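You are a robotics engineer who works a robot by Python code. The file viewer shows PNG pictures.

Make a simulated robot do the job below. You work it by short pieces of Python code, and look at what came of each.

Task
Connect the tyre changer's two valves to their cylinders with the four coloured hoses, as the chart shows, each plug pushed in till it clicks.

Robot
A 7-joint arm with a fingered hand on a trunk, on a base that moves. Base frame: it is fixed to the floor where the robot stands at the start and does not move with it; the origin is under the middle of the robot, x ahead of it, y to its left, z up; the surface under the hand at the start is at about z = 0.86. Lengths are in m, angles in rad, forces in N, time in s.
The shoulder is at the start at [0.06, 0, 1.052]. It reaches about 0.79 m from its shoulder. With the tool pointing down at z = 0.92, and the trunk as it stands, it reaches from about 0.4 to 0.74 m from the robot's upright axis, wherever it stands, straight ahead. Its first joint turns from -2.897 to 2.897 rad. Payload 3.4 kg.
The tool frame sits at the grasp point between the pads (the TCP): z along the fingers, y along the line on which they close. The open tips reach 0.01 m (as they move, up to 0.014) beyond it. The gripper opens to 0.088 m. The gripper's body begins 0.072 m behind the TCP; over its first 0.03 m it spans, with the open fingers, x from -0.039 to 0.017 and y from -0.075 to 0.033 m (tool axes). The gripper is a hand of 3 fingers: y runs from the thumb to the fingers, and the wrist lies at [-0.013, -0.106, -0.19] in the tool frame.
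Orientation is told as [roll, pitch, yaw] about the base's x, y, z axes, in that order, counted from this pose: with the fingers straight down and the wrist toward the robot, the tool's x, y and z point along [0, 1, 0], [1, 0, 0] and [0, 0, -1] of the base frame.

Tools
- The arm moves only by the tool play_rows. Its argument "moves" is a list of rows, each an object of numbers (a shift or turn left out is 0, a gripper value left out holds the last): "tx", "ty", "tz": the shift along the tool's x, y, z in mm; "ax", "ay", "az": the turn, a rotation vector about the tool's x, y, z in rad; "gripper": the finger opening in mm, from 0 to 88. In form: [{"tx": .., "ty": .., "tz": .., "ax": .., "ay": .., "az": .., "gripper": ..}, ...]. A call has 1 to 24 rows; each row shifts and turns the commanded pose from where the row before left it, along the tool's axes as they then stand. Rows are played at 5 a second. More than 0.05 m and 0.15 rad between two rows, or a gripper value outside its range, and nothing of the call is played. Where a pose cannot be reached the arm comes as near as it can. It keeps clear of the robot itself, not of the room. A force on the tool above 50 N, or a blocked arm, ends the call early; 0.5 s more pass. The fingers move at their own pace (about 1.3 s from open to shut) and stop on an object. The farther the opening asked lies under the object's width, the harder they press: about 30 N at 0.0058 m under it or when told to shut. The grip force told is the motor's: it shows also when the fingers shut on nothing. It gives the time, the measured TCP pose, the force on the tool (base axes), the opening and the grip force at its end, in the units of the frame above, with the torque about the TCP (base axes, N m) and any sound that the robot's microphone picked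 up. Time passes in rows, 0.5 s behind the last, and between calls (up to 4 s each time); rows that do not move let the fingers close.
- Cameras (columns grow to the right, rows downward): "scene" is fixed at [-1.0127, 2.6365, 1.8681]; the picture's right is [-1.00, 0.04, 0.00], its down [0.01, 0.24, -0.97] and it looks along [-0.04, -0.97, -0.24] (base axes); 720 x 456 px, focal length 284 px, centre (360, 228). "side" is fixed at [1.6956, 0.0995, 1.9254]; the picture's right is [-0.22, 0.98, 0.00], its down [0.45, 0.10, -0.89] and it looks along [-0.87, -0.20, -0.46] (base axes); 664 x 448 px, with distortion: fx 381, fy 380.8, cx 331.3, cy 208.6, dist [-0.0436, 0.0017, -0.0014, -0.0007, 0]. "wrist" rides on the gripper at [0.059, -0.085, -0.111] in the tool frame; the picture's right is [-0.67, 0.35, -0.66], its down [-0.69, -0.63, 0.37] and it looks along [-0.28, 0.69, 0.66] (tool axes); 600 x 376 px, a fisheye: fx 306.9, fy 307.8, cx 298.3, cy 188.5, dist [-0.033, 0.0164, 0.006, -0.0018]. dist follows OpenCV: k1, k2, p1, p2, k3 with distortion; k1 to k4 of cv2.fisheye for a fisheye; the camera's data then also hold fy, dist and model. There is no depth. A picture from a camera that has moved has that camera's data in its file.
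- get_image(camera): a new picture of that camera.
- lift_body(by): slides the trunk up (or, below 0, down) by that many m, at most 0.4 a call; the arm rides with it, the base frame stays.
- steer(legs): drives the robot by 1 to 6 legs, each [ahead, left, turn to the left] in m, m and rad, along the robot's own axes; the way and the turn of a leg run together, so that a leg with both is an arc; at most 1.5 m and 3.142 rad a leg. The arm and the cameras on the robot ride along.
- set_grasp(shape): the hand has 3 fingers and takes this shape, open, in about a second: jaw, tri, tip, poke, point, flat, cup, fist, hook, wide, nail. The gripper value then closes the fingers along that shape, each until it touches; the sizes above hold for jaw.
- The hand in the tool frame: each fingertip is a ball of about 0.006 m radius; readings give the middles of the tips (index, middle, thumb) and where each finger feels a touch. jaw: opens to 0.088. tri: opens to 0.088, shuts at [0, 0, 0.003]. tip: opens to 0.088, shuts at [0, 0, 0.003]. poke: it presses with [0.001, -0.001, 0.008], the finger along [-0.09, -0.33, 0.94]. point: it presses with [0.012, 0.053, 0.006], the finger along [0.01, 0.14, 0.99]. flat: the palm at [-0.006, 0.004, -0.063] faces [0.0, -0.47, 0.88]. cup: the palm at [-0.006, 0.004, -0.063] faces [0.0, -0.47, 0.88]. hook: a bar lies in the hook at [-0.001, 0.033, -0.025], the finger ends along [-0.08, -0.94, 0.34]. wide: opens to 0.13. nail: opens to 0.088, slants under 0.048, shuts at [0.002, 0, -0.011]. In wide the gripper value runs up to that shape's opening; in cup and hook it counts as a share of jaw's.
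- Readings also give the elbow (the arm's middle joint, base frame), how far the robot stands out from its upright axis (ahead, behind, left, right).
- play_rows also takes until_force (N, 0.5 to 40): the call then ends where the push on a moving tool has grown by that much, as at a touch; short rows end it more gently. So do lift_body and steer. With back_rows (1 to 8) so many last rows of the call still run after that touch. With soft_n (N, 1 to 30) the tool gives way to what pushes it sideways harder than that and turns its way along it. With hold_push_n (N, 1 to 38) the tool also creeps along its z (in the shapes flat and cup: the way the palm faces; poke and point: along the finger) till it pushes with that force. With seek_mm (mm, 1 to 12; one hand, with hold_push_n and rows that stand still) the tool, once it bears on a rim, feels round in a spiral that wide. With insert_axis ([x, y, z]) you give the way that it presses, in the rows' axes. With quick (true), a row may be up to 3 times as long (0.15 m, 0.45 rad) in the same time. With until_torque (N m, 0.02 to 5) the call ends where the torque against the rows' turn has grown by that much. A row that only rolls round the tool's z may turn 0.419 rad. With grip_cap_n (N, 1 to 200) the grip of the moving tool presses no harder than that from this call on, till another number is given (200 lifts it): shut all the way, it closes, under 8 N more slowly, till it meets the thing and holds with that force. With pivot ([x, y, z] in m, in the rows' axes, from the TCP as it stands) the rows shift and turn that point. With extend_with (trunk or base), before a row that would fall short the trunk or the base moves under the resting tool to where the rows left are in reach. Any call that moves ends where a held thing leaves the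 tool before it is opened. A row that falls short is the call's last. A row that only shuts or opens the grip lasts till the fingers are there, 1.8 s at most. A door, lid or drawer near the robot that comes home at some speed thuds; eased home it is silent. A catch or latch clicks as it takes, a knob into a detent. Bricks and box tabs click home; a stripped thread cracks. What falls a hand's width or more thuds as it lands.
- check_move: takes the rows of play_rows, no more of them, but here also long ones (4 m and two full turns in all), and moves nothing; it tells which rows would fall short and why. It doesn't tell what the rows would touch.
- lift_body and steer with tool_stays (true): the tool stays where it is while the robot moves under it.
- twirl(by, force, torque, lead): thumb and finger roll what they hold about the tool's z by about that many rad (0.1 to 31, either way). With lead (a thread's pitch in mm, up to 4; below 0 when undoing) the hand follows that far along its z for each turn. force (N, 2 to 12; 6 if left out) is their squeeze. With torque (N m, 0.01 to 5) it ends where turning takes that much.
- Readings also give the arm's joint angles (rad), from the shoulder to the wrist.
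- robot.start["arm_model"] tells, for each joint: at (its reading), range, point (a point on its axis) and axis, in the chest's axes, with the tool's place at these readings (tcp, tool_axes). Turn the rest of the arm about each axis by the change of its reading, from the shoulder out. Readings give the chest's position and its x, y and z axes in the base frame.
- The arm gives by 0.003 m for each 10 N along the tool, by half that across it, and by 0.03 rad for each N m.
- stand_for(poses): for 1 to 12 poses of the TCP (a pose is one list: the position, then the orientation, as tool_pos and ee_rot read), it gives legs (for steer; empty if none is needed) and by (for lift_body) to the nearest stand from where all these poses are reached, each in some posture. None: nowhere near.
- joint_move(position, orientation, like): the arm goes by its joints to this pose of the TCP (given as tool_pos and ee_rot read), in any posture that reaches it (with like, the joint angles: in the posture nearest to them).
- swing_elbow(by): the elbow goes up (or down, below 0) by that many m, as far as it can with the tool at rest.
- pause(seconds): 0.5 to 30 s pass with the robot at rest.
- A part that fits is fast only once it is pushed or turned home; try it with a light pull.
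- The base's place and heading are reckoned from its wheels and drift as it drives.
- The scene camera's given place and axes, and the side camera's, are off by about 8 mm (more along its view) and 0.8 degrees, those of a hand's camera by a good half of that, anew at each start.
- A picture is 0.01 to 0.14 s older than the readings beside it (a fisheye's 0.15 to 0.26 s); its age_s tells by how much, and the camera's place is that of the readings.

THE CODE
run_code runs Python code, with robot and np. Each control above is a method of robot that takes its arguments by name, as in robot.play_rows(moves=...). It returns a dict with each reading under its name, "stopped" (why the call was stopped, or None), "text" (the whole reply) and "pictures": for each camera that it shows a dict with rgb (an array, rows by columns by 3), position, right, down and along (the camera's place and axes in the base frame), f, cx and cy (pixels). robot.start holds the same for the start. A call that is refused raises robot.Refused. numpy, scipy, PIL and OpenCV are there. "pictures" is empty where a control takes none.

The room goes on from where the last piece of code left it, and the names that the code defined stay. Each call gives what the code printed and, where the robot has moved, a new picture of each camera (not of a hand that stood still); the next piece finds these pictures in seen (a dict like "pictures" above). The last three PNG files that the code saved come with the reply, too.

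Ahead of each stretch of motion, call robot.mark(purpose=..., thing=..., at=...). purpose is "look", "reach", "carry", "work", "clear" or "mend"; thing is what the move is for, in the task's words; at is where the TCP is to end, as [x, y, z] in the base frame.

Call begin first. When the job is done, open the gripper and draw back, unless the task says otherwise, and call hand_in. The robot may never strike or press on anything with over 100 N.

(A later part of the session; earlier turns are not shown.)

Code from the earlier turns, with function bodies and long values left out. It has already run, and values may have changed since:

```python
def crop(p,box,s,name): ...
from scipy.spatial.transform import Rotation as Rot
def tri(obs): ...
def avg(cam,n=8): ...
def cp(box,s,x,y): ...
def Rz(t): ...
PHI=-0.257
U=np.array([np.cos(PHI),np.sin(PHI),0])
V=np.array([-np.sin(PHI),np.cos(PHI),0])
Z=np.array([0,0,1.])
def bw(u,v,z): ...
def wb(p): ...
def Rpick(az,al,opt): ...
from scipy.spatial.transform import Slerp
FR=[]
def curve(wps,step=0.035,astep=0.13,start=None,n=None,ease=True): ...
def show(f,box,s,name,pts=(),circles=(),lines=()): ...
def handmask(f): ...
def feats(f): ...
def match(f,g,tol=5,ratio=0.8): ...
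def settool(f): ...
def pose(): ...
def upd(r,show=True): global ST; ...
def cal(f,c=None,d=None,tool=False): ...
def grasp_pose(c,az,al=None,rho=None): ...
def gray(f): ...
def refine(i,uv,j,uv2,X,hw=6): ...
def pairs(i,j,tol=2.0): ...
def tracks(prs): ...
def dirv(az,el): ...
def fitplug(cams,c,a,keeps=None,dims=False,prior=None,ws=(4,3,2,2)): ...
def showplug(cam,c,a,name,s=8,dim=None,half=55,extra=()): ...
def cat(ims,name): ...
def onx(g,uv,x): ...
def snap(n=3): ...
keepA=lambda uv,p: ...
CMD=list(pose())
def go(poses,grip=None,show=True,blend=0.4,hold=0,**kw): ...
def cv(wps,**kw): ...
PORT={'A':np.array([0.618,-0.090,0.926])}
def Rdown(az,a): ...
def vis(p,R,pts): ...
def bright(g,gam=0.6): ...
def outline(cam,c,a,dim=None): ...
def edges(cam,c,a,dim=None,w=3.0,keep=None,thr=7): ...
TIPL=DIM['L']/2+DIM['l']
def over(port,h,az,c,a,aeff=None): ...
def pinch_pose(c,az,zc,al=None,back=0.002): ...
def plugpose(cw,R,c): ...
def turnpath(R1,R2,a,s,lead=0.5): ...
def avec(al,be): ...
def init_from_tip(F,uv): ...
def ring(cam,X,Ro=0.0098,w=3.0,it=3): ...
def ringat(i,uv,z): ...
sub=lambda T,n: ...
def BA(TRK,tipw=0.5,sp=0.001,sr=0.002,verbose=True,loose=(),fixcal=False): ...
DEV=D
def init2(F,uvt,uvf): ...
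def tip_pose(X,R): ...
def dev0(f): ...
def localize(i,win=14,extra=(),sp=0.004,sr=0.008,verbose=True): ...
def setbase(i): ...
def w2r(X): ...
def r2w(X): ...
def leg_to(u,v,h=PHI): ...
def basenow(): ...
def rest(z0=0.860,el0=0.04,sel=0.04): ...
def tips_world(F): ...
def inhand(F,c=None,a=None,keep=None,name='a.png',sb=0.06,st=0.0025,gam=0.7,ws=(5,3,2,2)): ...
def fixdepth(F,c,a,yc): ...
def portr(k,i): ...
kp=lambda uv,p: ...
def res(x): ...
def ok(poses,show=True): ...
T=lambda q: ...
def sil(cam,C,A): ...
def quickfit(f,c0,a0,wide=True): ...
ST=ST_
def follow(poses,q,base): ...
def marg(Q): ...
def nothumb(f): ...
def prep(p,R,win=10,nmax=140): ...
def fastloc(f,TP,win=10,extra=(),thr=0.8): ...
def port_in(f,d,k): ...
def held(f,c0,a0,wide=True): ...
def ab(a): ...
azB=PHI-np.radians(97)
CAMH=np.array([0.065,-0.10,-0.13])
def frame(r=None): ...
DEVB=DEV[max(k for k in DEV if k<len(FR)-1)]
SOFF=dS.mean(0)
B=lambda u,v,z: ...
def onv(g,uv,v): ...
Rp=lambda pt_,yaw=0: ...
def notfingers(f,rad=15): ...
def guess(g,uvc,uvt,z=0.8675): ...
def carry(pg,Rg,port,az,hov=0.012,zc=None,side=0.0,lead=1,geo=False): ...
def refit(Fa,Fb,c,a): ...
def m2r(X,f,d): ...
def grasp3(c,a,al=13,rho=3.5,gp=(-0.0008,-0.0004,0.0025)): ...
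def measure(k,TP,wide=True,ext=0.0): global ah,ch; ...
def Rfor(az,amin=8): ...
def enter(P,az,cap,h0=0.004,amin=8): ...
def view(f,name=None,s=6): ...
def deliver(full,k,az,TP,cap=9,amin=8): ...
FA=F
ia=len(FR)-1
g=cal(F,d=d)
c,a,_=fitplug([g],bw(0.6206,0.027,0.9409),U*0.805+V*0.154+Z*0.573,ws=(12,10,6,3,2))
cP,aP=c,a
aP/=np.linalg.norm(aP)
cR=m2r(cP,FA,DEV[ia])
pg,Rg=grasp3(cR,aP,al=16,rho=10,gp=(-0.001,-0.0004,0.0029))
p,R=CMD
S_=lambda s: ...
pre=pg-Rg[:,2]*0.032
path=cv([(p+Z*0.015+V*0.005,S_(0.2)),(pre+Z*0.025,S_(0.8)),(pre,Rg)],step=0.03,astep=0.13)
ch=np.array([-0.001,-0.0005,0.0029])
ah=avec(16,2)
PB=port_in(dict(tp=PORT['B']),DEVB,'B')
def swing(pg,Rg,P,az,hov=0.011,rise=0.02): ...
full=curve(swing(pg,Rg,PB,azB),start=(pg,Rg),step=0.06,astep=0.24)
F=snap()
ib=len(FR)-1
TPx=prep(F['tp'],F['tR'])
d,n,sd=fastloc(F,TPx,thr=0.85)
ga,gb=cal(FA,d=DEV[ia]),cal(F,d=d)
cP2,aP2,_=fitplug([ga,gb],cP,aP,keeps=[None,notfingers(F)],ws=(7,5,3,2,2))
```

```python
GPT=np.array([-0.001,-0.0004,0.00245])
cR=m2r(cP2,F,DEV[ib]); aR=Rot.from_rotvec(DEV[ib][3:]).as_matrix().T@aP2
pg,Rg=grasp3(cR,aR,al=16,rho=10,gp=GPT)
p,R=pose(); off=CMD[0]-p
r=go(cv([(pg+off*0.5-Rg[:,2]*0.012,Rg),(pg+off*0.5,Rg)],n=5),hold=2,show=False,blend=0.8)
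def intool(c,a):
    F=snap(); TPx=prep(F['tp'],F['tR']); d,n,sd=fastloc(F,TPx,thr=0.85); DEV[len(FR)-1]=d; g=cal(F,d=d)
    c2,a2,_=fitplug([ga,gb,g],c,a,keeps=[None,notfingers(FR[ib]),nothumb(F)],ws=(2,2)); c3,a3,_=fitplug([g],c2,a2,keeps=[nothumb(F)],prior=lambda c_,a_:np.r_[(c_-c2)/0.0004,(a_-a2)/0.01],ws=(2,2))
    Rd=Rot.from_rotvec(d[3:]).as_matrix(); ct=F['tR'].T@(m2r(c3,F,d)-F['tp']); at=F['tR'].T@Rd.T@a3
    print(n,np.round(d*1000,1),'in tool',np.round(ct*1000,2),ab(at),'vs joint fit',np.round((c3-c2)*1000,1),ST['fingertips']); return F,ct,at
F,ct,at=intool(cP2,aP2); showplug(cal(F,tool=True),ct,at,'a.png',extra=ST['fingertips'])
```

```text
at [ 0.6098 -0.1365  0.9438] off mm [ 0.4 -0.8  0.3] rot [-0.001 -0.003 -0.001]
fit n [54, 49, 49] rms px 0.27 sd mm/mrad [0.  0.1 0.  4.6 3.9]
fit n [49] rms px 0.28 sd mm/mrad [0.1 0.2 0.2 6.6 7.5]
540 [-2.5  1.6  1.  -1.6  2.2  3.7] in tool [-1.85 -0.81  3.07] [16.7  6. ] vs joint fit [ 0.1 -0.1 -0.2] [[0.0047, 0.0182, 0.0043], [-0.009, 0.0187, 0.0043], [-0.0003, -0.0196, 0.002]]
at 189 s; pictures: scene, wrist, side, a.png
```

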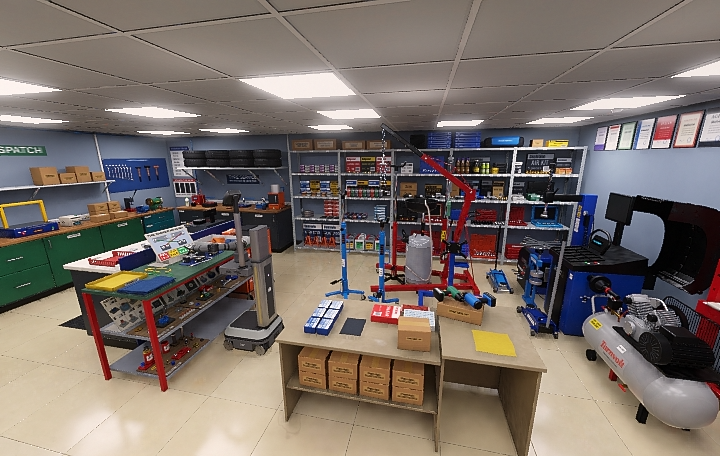

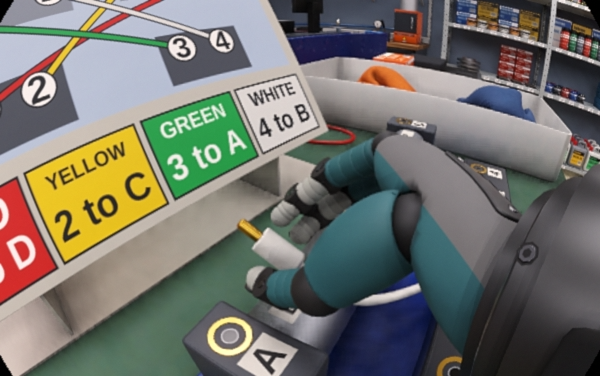

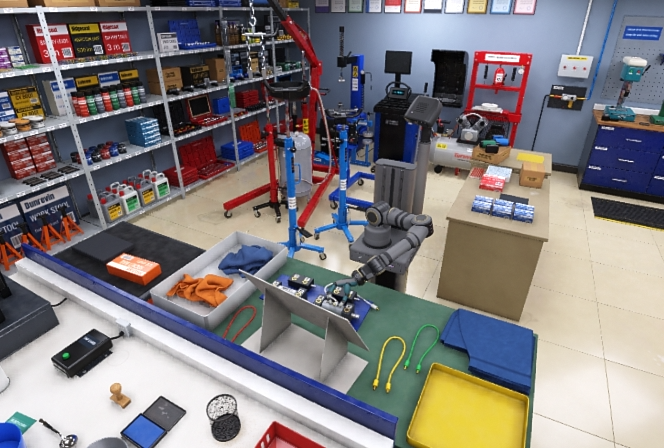

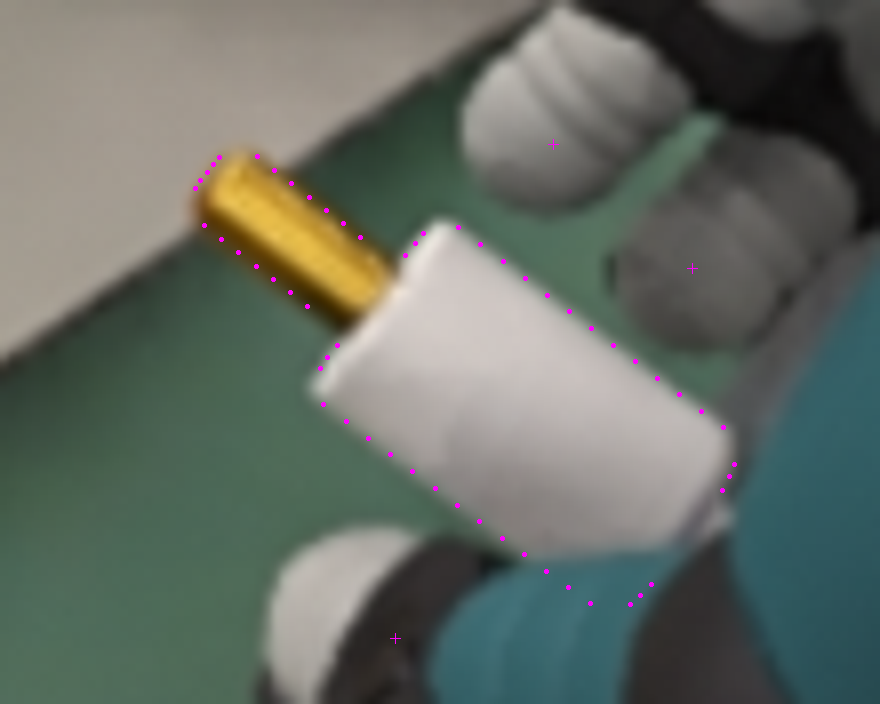

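```python
def deliver(full,k,az,TP,cap=15,amin=8,quick=True):
    shots=[]; r=go(full,grip=0,hold=2,grip_cap_n=cap,blend=0.8,**({'quick':True} if quick else {}))
    if r['stopped']: return shots,None,None
    f,P,tip,good=measure(k,TP,ext=0.4); shots.append(f); dep=None
    if good and (np.linalg.norm((tip-P)[:2])>0.008 or Rot.from_matrix(Rfor(az,amin)@f['tR'].T).magnitude()>0.145):
        go(cv([tip_pose(P+Z*0.007,Rfor(az,amin))],step=0.012,astep=0.14,ease=False),grip=0,hold=1,grip_cap_n=cap,blend=0.8,show=False)
        f,P,tip,good=measure(k,TP,False,0.3); shots.append(f)
    if good:
        r,dep=enter(P,az,cap,amin=amin)
        if dep<0.0035 and 'left the tool' not in (r['stopped'] or ''):
            p,R=pose(); go([(p+Z*0.004,R)],grip=0,grip_cap_n=cap,show=False,hold=1,blend=0.8)
            f,P,tip,good=measure(k,TP,False,0.3); shots.append(f)
            if good: r,dep=enter(P,az,cap,0.002,amin)
        f=frame(); f['fit']=(ch,ah,P); shots.append(f)
    return shots,P,dep
def ebal(c,a):
    T=np.array(ST['fingertips']); z=lambda x: c[2]+(x-c[0])*a[2]/a[0]
    e=np.array([z(t[0])-t[2] for t in T]); return float(e@[0.31,0.19,0.5])
ch=np.array([-0.001,-0.0005,0.0027]); ah=avec(16.7,2.5)
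p,R=CMD; p1=p+R@np.array([-0.0008,-0.0004,0.0005]); R1=R@Rz(0.06)
full=curve(swing(p1,R1,PB,azB,hov=0.012,rise=0.04),start=(p1,R1),step=0.06,astep=0.24); TP=prep(*full[-1])[::2]
print(len(full),len(TP),ok([(p1,R1)]+full))
r=go([(p1,R1),(p1,R1)],grip=[26,0],grip_cap_n=10,blend=0)
Fc=frame(); c,a,info=held(Fc,ch,ah,False); e0=ebal(c,a); print(np.round(c*1000,1),ab(a),info,'e',round(e0*1000,2)); Fc['fit']=(c,a,PORT['B']); shots=[]
if abs(e0)<0.0009 and info[1]>25 and -0.0025<c[0]<0.0005:
    ch,ah=c,a
    robot.mark(purpose='carry',thing='plug of the white hose to port B',at=[float(x) for x in full[-1][0]-Z*0.025])
    shots,P,dep=deliver(full,'B',azB,TP)
cat([view(f,s=4) for f in [Fc]+shots],'a.png')
```

```text
11 119 True
time_s: 190.3
contact_force: [0.1, -0.2, 0.2]
moment: [0.04, 0.0, 0.01]
finger_gap: 0.0102
grasp_force: 9.7
fingertips: [[0.0057, 0.0092, 0.0039], [-0.0086, 0.0093, 0.0034], [0.0002, -0.0122, 0.0013]]
touch: [[0.0065, 0.006, 0.0036], [-0.0091, 0.005, 0.0016], [0.001, -0.0066, 0.001]]
joint angles: [1.829, -1.398, 1.721, 1.754, 0.75, 0.361, 1.751]
elbow: [0.2086, 0.1629, 1.0919]
at [ 0.6091 -0.1355  0.9424] off mm [-0.5  0.6 -0.4] rot [ 0.001 -0.002 -0.002]
fit n [40] rms px 0.33 sd mm/mrad [ 0.1  0.3  0.4 19.  30.8]
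[-1.  -0.7  2.6] [19.6  2.4] (array([3.2, 0. , 0.5]), 32.8, 1.0, array([ 0.2, -0.2, -0.6])) e 0.59
time_s: 193.6
contact_force: [-0.9, 0.2, -0.8]
mean force: [-0.13, -0.12, -0.42]
moment: [-0.05, 0.04, 0.01]
finger_gap: 0.009
grasp_force: 12.2
fingertips: [[0.0046, 0.0026, 0.0009], [-0.0096, 0.0058, 0.0016], [-0.0014, -0.0034, -0.0007]]
joint angles: [2.197, -1.337, 1.955, 1.208, -0.25, 0.824, 0.26]
elbow: [0.2697, 0.0942, 1.1039]
at [ 0.59   -0.2044  0.9624] off mm [-1.5  2.1 -0.9] rot [ 0.001  0.    -0.006]
fit n [8] rms px 0.23 sd mm/mrad [ 0.5  0.3  0.9 22.2 16.7]
held [-3.6 -0.7  1.7] [52.7  2.6] (array([35. , -2.2,  1.5]), 9.4, 0.0, array([ 0.6,  0.2, -0.5])) | loc 100 [ 0.7  0.6  0.7 -1.   1.7  6. ] | tip-port [ -6.4 -12.1  19.3] axis [-0.203 -0.55  -0.81 ] good False
at 194 s; pictures: scene, wrist, side, a.png
```

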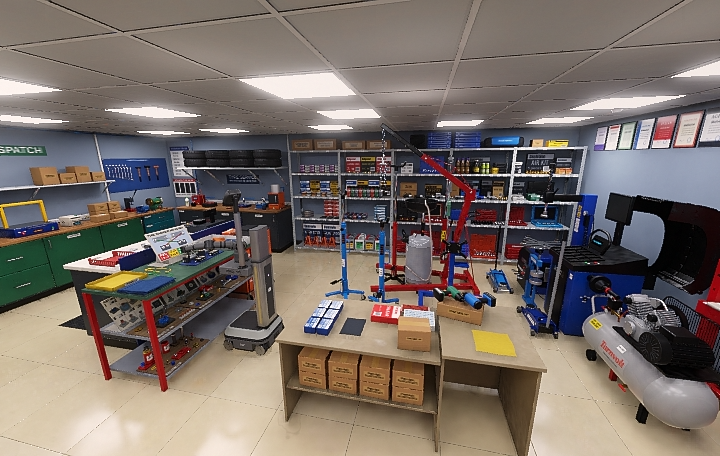

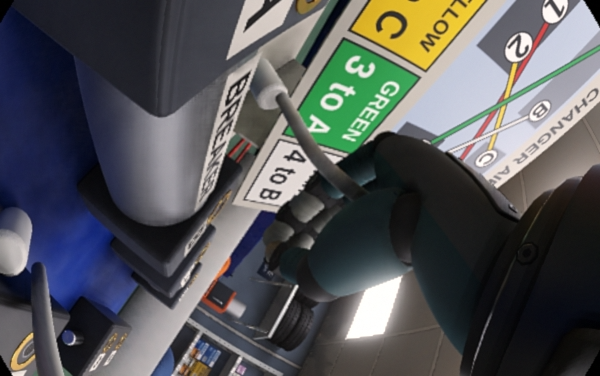

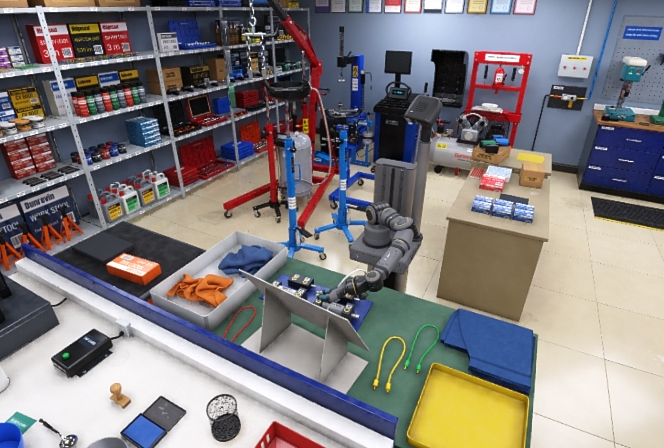

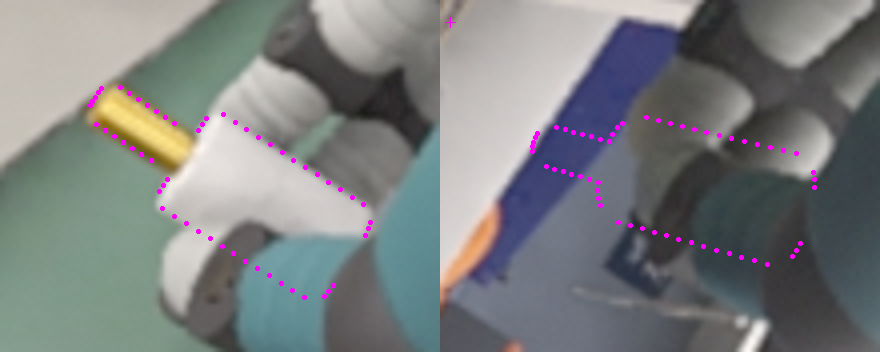

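```python
F=snap(); S=avg('side',8); SC=avg('scene',6); i=len(FR)-1
d,n,sd=fastloc(F,TP); DEV[i]=d; print(n,np.round(d*1000,1)); g=cal(F,d=d)
crop(S,(300,255,420,339),10,'a.png')
crop(bright(F,0.55),(0,0,600,376),2,'b.png')
crop(SC,(140,230,230,290),12,'c.png')
```

```text
111 [ 0.7  0.7  0.9 -0.6  1.8  5.6]
at 199 s; pictures: a.png, b.png, c.png
```

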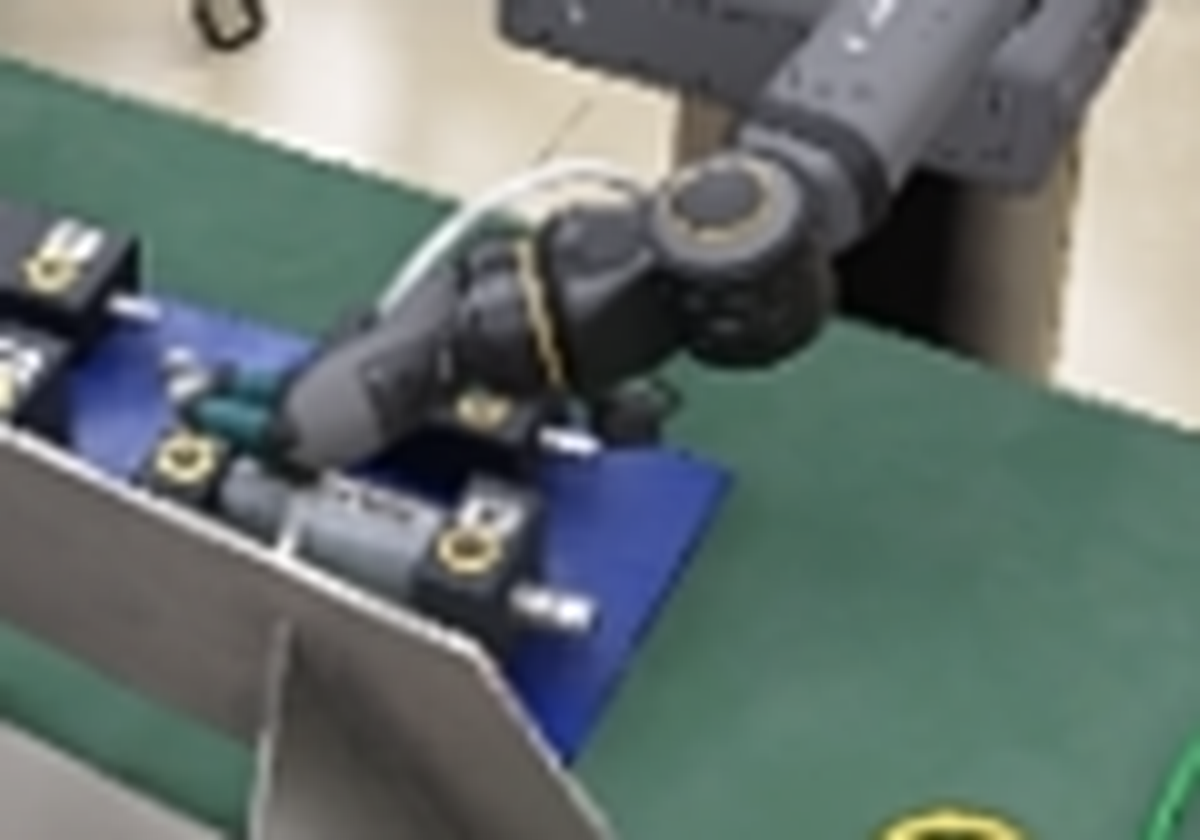

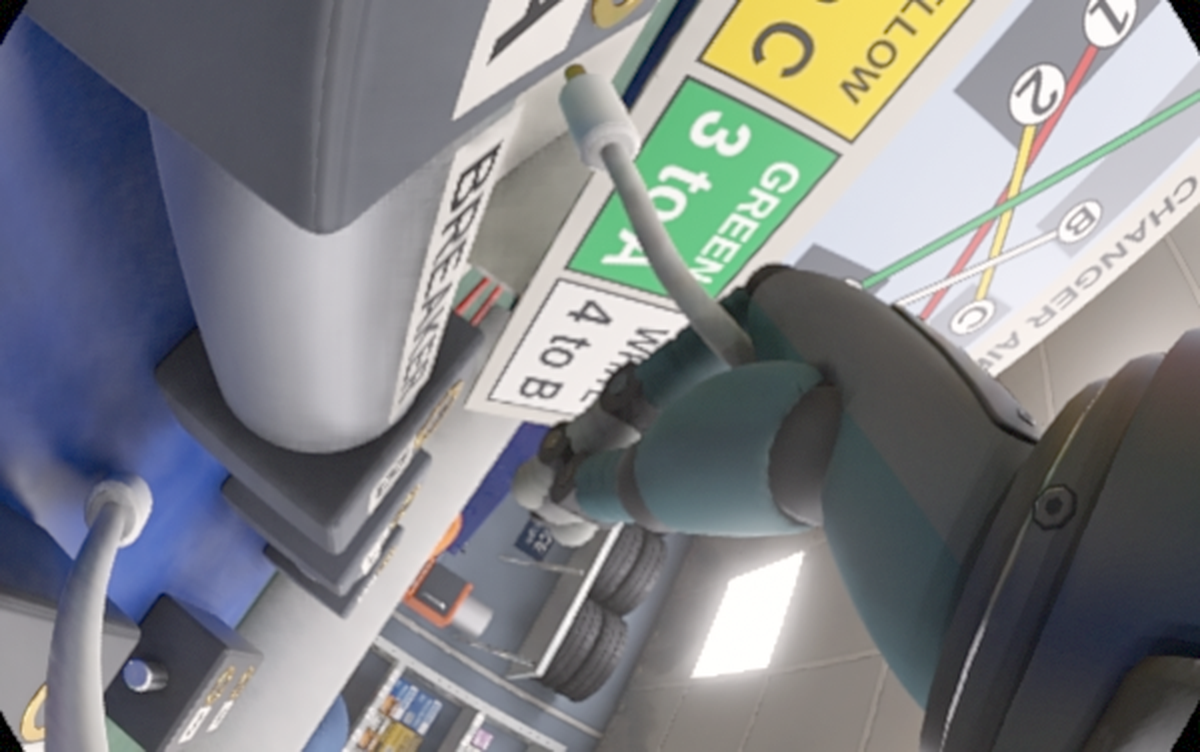

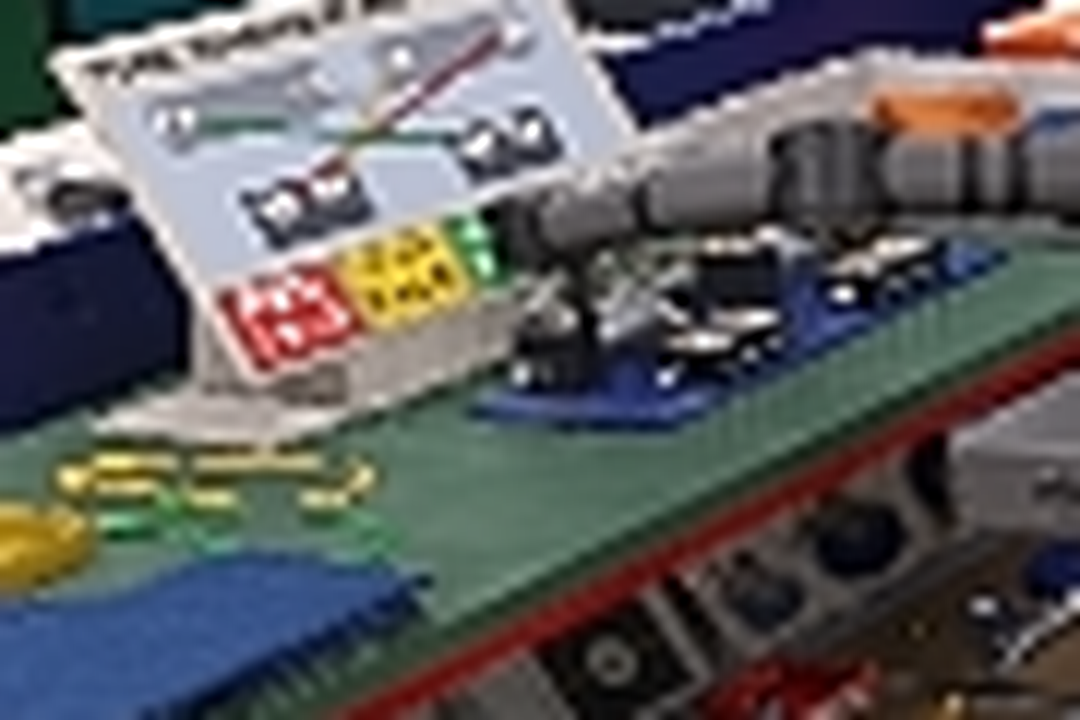

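```python
CMD[:]=list(pose()); p,R=CMD
Rl=Rpick(PHI+np.radians(68),np.radians(-5),2); S_=lambda s: Slerp([0,1],Rot.from_matrix([R,Rl]))(s).as_matrix()
w=[(p+Z*0.07-U*0.02,S_(0.05)),(B(0.56,0.03,1.09),S_(0.35)),(B(0.50,0.17,1.07),S_(0.85)),(B(0.488,0.185,1.0),Rl)]
path=cv(w,step=0.028,astep=0.11); print(len(path),ok(path+[(B(0.485,0.175,0.885),Rl)]))
if ok(path):
    robot.mark(purpose='mend',thing='white hose',at=[float(x) for x in B(0.485,0.175,0.885)])
    r=go(path,hold=2,grip=0,grip_cap_n=10)
    F=snap(1); S=avg('side',1); crop(S,(300,230,460,350),7,'a.png'); SC=avg('scene',2); crop(SC,(110,210,230,300),9,'b.png')
```

```text
17 True
time_s: 201.5
contact_force: [-0.3, 0.3, 0.1]
moment: [0.0, 0.02, -0.01]
finger_gap: 0.0001
grasp_force: 13.0
fingertips: [[0.006, 0.0006, 0.0031], [-0.0088, -0.0007, 0.0034], [-0.0012, -0.0002, 0.0023]]
joint angles: [2.197, -1.339, 1.953, 1.206, -0.246, 0.826, 0.26]
elbow: [0.2714, 0.0924, 1.1022]
stopped in row 2: the held thing left the tool; the commanded pose is now the measured one
at [ 0.5902 -0.2045  0.9621] off mm [  70.1 -258.2  -37.9] rot [-1.026  0.613  0.262]
at 203 s; pictures: scene, wrist, side, a.png, b.png
```

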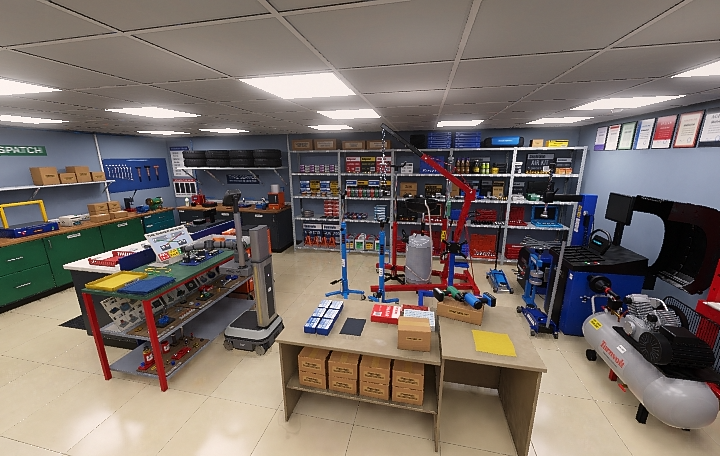

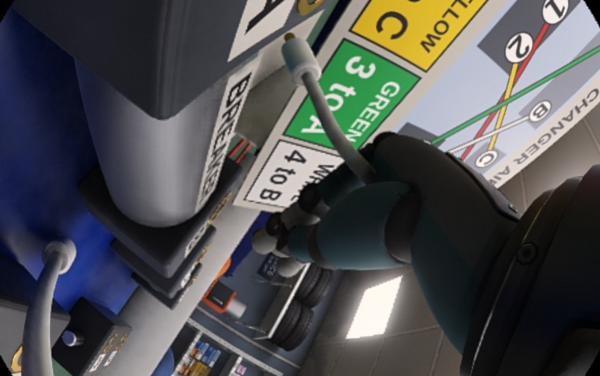

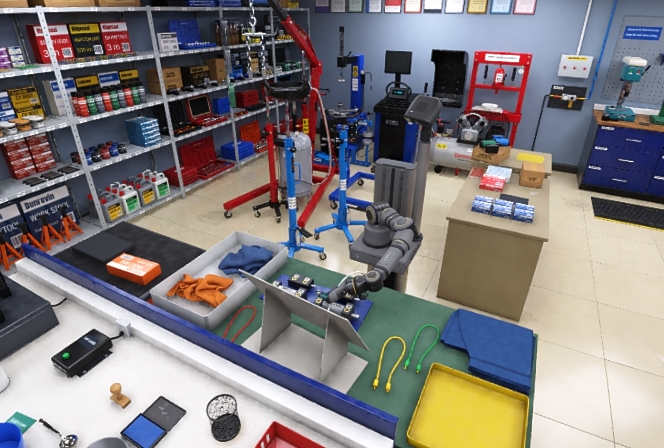

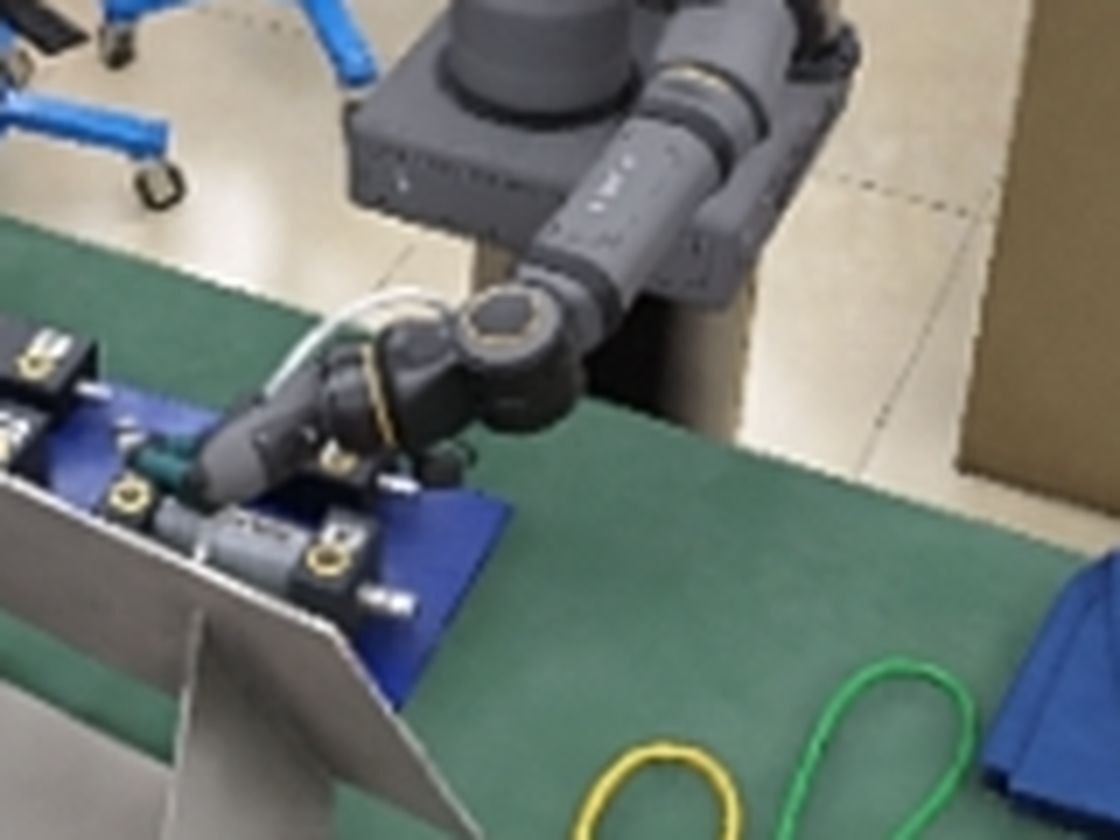

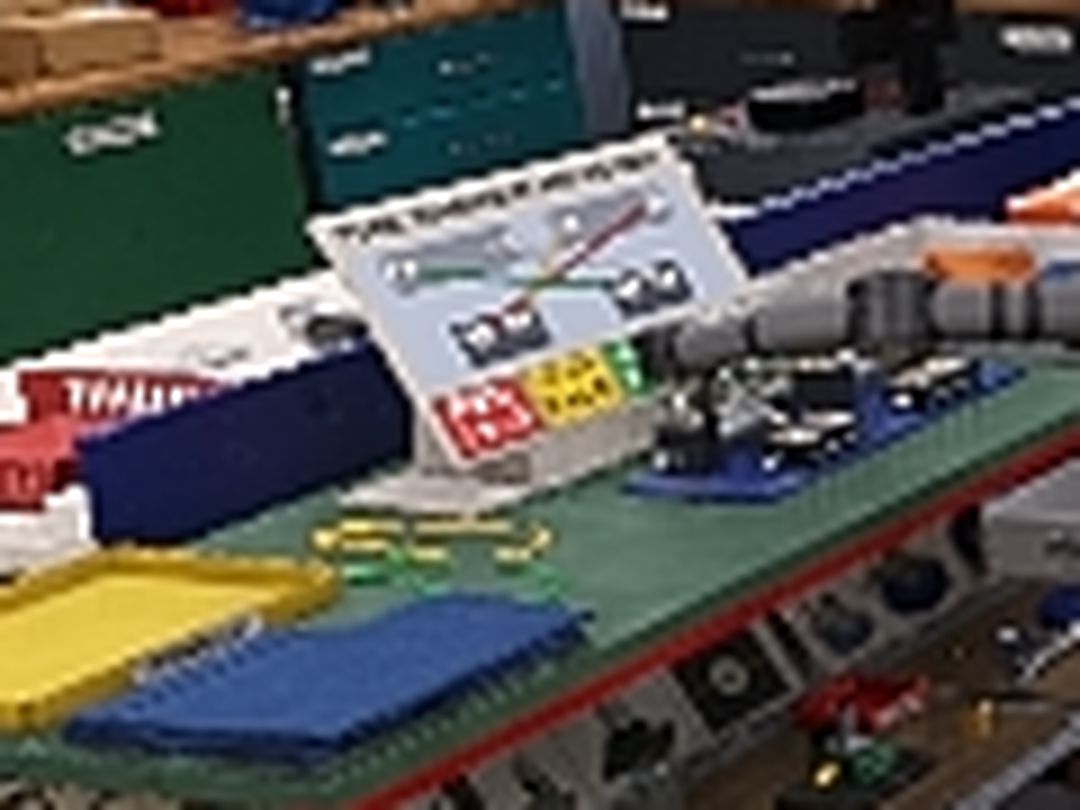

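```python
path=cv(w,step=0.028,astep=0.11)
r=go(path,hold=2)
F=snap(1); S=avg('side',1); crop(S,(300,230,460,350),7,'a.png'); SC=avg('scene',2); crop(SC,(110,210,230,300),9,'b.png')
```

```text
time_s: 209.0
contact_force: [0.5, -0.3, 0.2]
mean force: [0.3, 0.25, 0.0]
moment: [0.01, -0.02, 0.0]
finger_gap: 0.0001
grasp_force: 10.7
fingertips: [[0.008, -0.0028, 0.0019], [-0.0098, -0.0029, 0.0027], [0.0002, 0.0046, 0.0028]]
joint angles: [1.567, -0.73, 1.859, 1.646, 0.201, 0.855, 0.773]
elbow: [0.1305, 0.121, 1.2401]
at [0.5198 0.0531 1.0003] off mm [-0.2 -0.6  0.3] rot [-0.002  0.001  0.002]
at 211 s; pictures: scene, wrist, side, a.png, b.png
```

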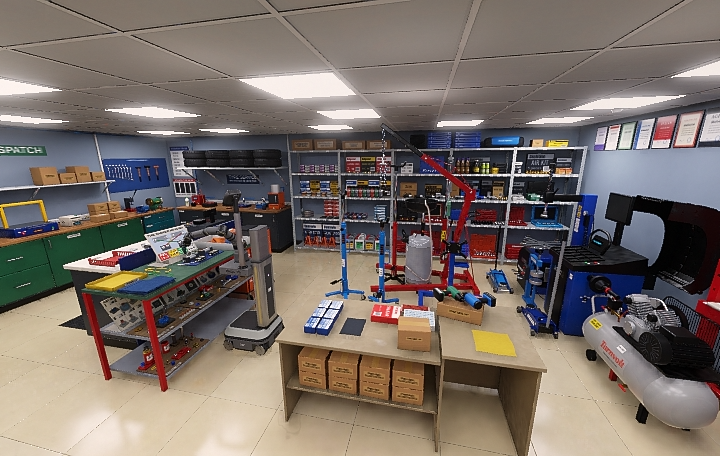

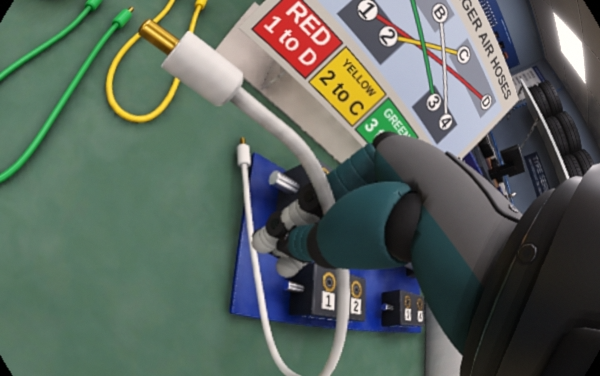

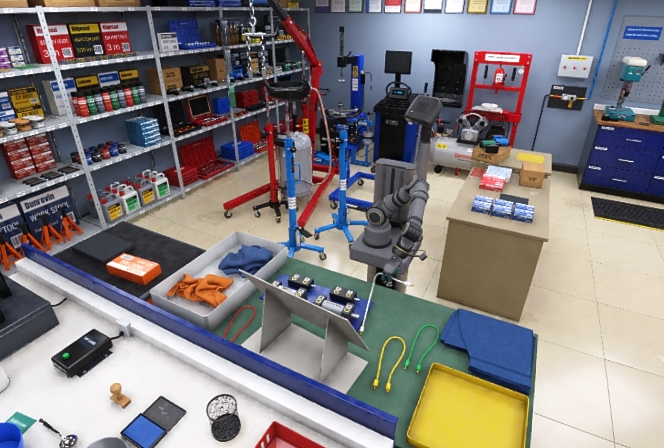

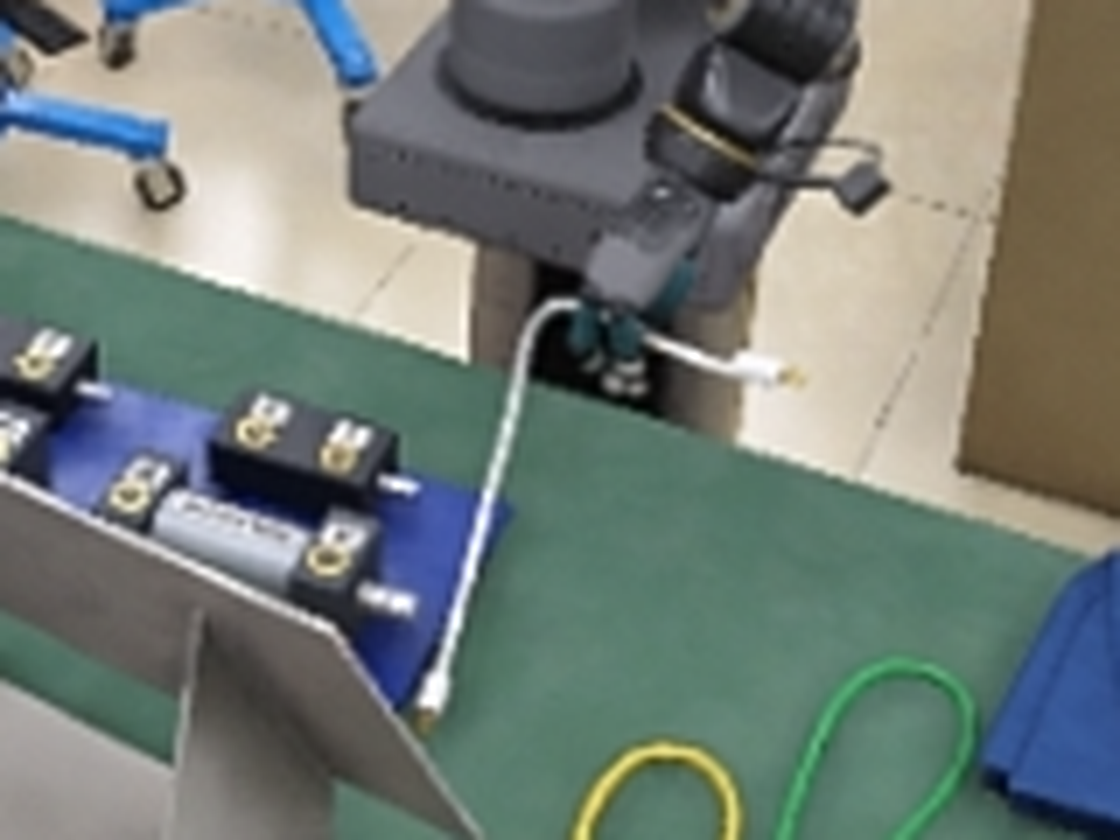

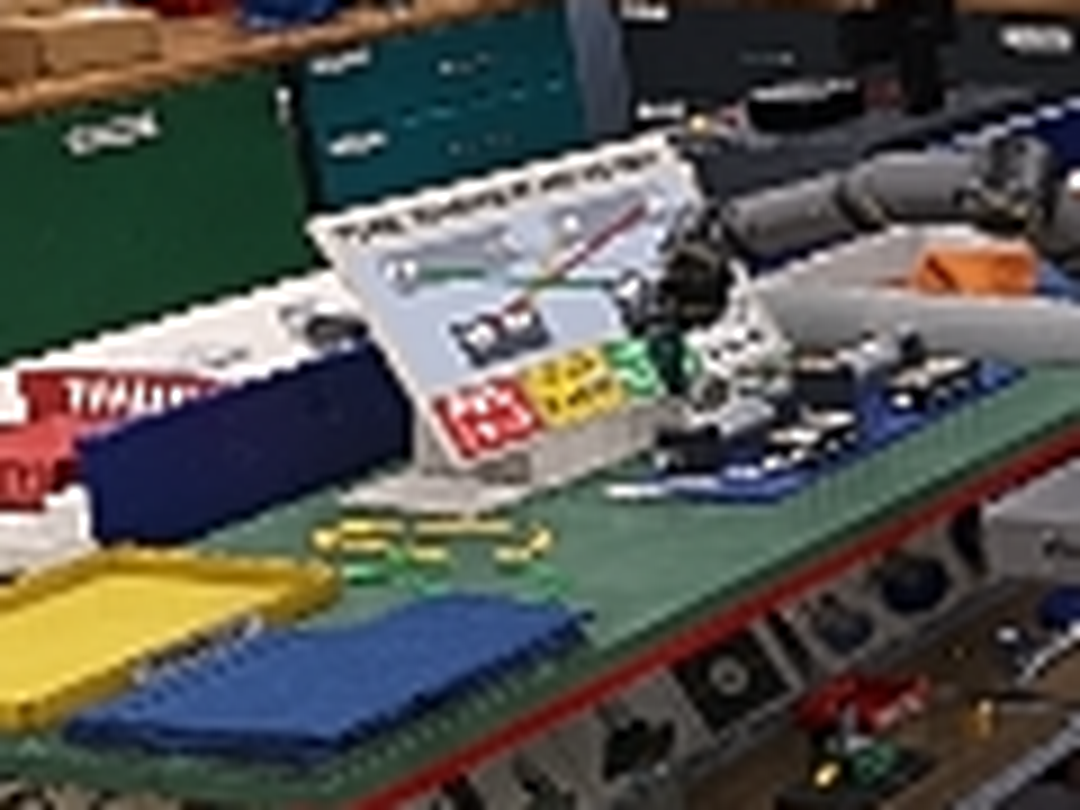

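```python
Rl2=Rpick(PHI+np.radians(112),np.radians(-5),2)
path=cv([(B(0.475,0.205,1.07),Slerp([0,1],Rot.from_matrix([Rl,Rl2]))(0.5).as_matrix()),(B(0.47,0.21,1.09),Rl2)],step=0.025,astep=0.11); print(len(path),ok(path+[(B(0.475,0.18,0.89),Rl2)]))
if ok(path):
    r=go(path,hold=3,show=False)
    F=snap(1); S=avg('side',1); crop(S,(300,230,460,350),7,'a.png'); SC=avg('scene',2); crop(SC,(110,210,230,300),9,'b.png')
```

```text
9 True
at [0.5078 0.0826 1.0924] off mm [-1.3  0.1  2.4] rot [ 0.002 -0.003 -0.001]
at 213 s; pictures: scene, wrist, side, a.png, b.png
```

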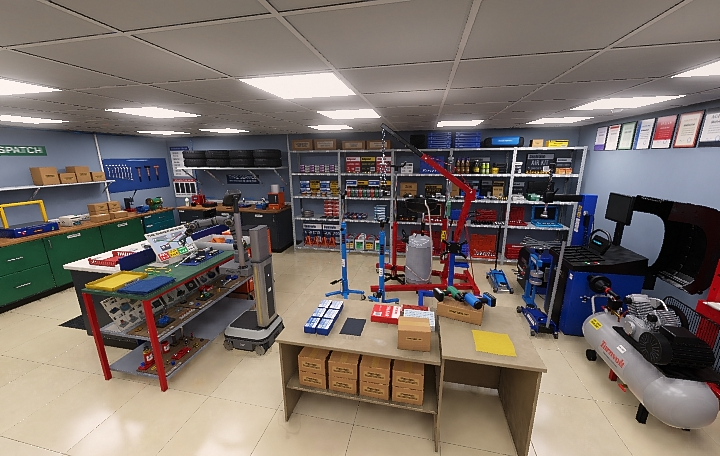

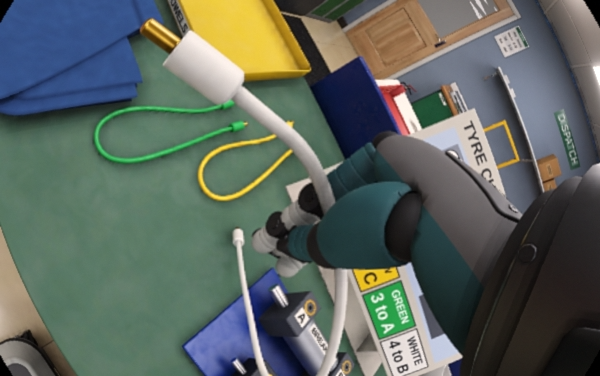

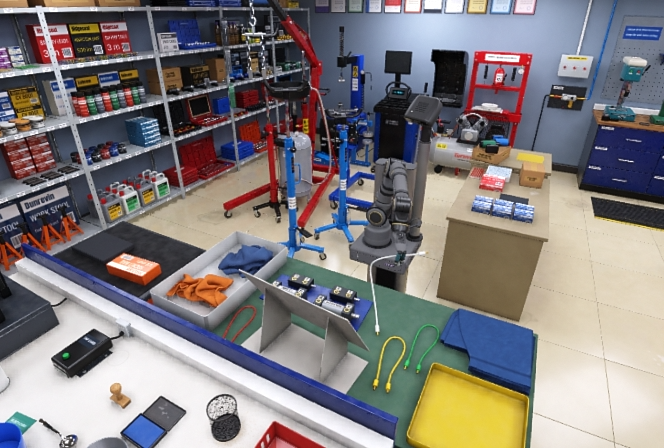

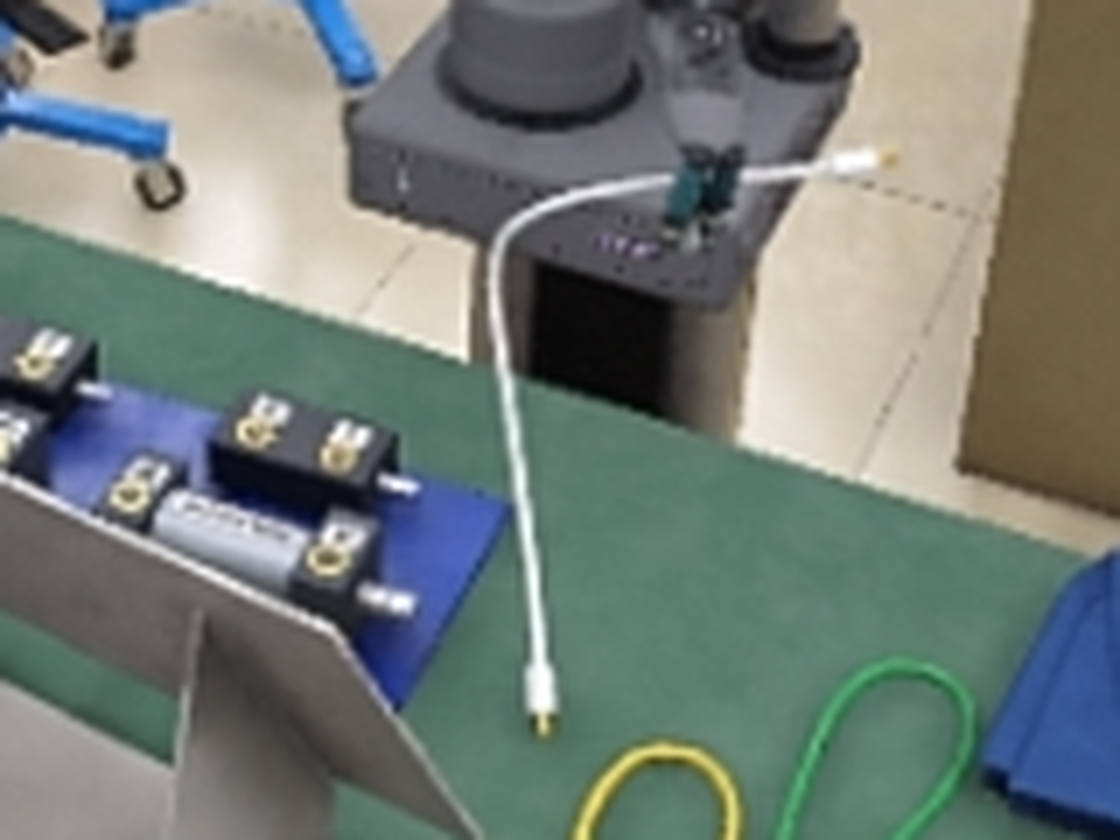

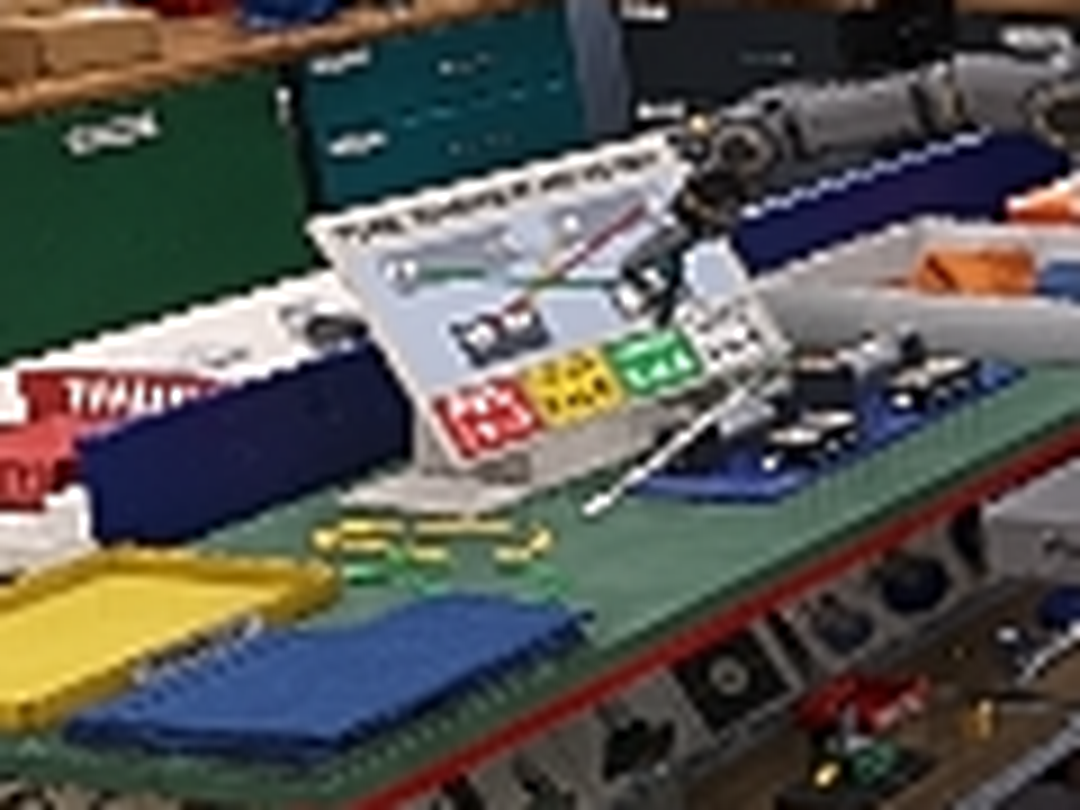

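```python
g=cal(F); S2=dict(S); S2['cx']+=SOFF[0]; S2['cy']+=SOFF[1]; box=(300,230,460,350)
X,e=tri([(g,(238,238)),(S2,cp(box,7,540,686))]); print('second',np.round(wb(X),3),e)
X,e=tri([(g,(203,70)),(S2,cp(box,7,853,163))]); print('first',np.round(wb(X),3),e)
sp=np.array([cp(box,7,*q) for q in [(650,183),(600,189),(560,200),(525,217),(503,243),(494,280),(497,330),(505,390),(517,460),(528,540),(537,630)]])
sp=np.array([np.interp(np.linspace(0,10,200),np.arange(11),sp[:,k]) for k in (0,1)]).T
for uv in [(342,280),(340,320),(332,355),(322,374),(264,372),(255,340),(248,300),(241,260)]:
    R_=[tri([(g,uv),(S2,q)]) for q in sp]; E=[np.abs(np.r_[r_[1][0],r_[1][1]]).sum() for r_ in R_]; k=int(np.argmin(E)); print(uv,np.round(wb(R_[k][0]),3),round(E[k],1))
```

```text
second [0.608 0.191 0.879] [array([0.3, 0.3]), array([0.1, 0.1])]
first [0.432 0.281 1.137] [array([0.3, 0.5]), array([ 0.1, -0. ])]
(342, 280) [0.558 0.138 1.046] 0.2
(340, 320) [0.524 0.12  1.055] 0.2
(332, 355) [0.467 0.138 1.091] 0.2
(322, 374) [0.476 0.108 1.061] 0.0
(264, 372) [0.43  0.16  1.083] 0.2
(255, 340) [0.497 0.119 0.975] 0.2
(248, 300) [0.531 0.143 0.947] 0.3
(241, 260) [0.575 0.172 0.908] 0.5
at 213 s; pictures: none, as the robot has not moved
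```

```python
Rl3=Rpick(PHI+np.radians(92),np.radians(0),2); pl=B(0.445,0.175,0.878)
path=cv([(pl+Z*0.06+V*0.005,Rl3),(pl,Rl3)],step=0.028,astep=0.1)
pv,Rv=grasp_pose(B(0.51,0.215,0.945),PHI+np.radians(60))
S_=lambda s: Slerp([0,1],Rot.from_matrix([Rl3,Rv]))(s).as_matrix()
rel=[(pl,Rl3)]*5
up=curve([(pl+Z*0.035,S_(0.05)),(pv,Rv)],start=(pl,Rl3),step=0.028,astep=0.12)
print(ok(path+up))
r=go(path,show=False); r=go(rel,grip=50,grip_cap_n=200,show=False)
F=snap(1); crop(bright(F,0.8),(0,0,600,376),2,'a.png')
```

```text
True
at [0.4772 0.0548 0.8792] off mm [ 1.2 -0.3  1.2] rot [ 0.001 -0.002  0.001]
at [0.4765 0.0549 0.8786] off mm [ 0.6 -0.2  0.6] rot [ 0.002 -0.002  0.001]
at 217 s; pictures: scene, wrist, side, a.png
```

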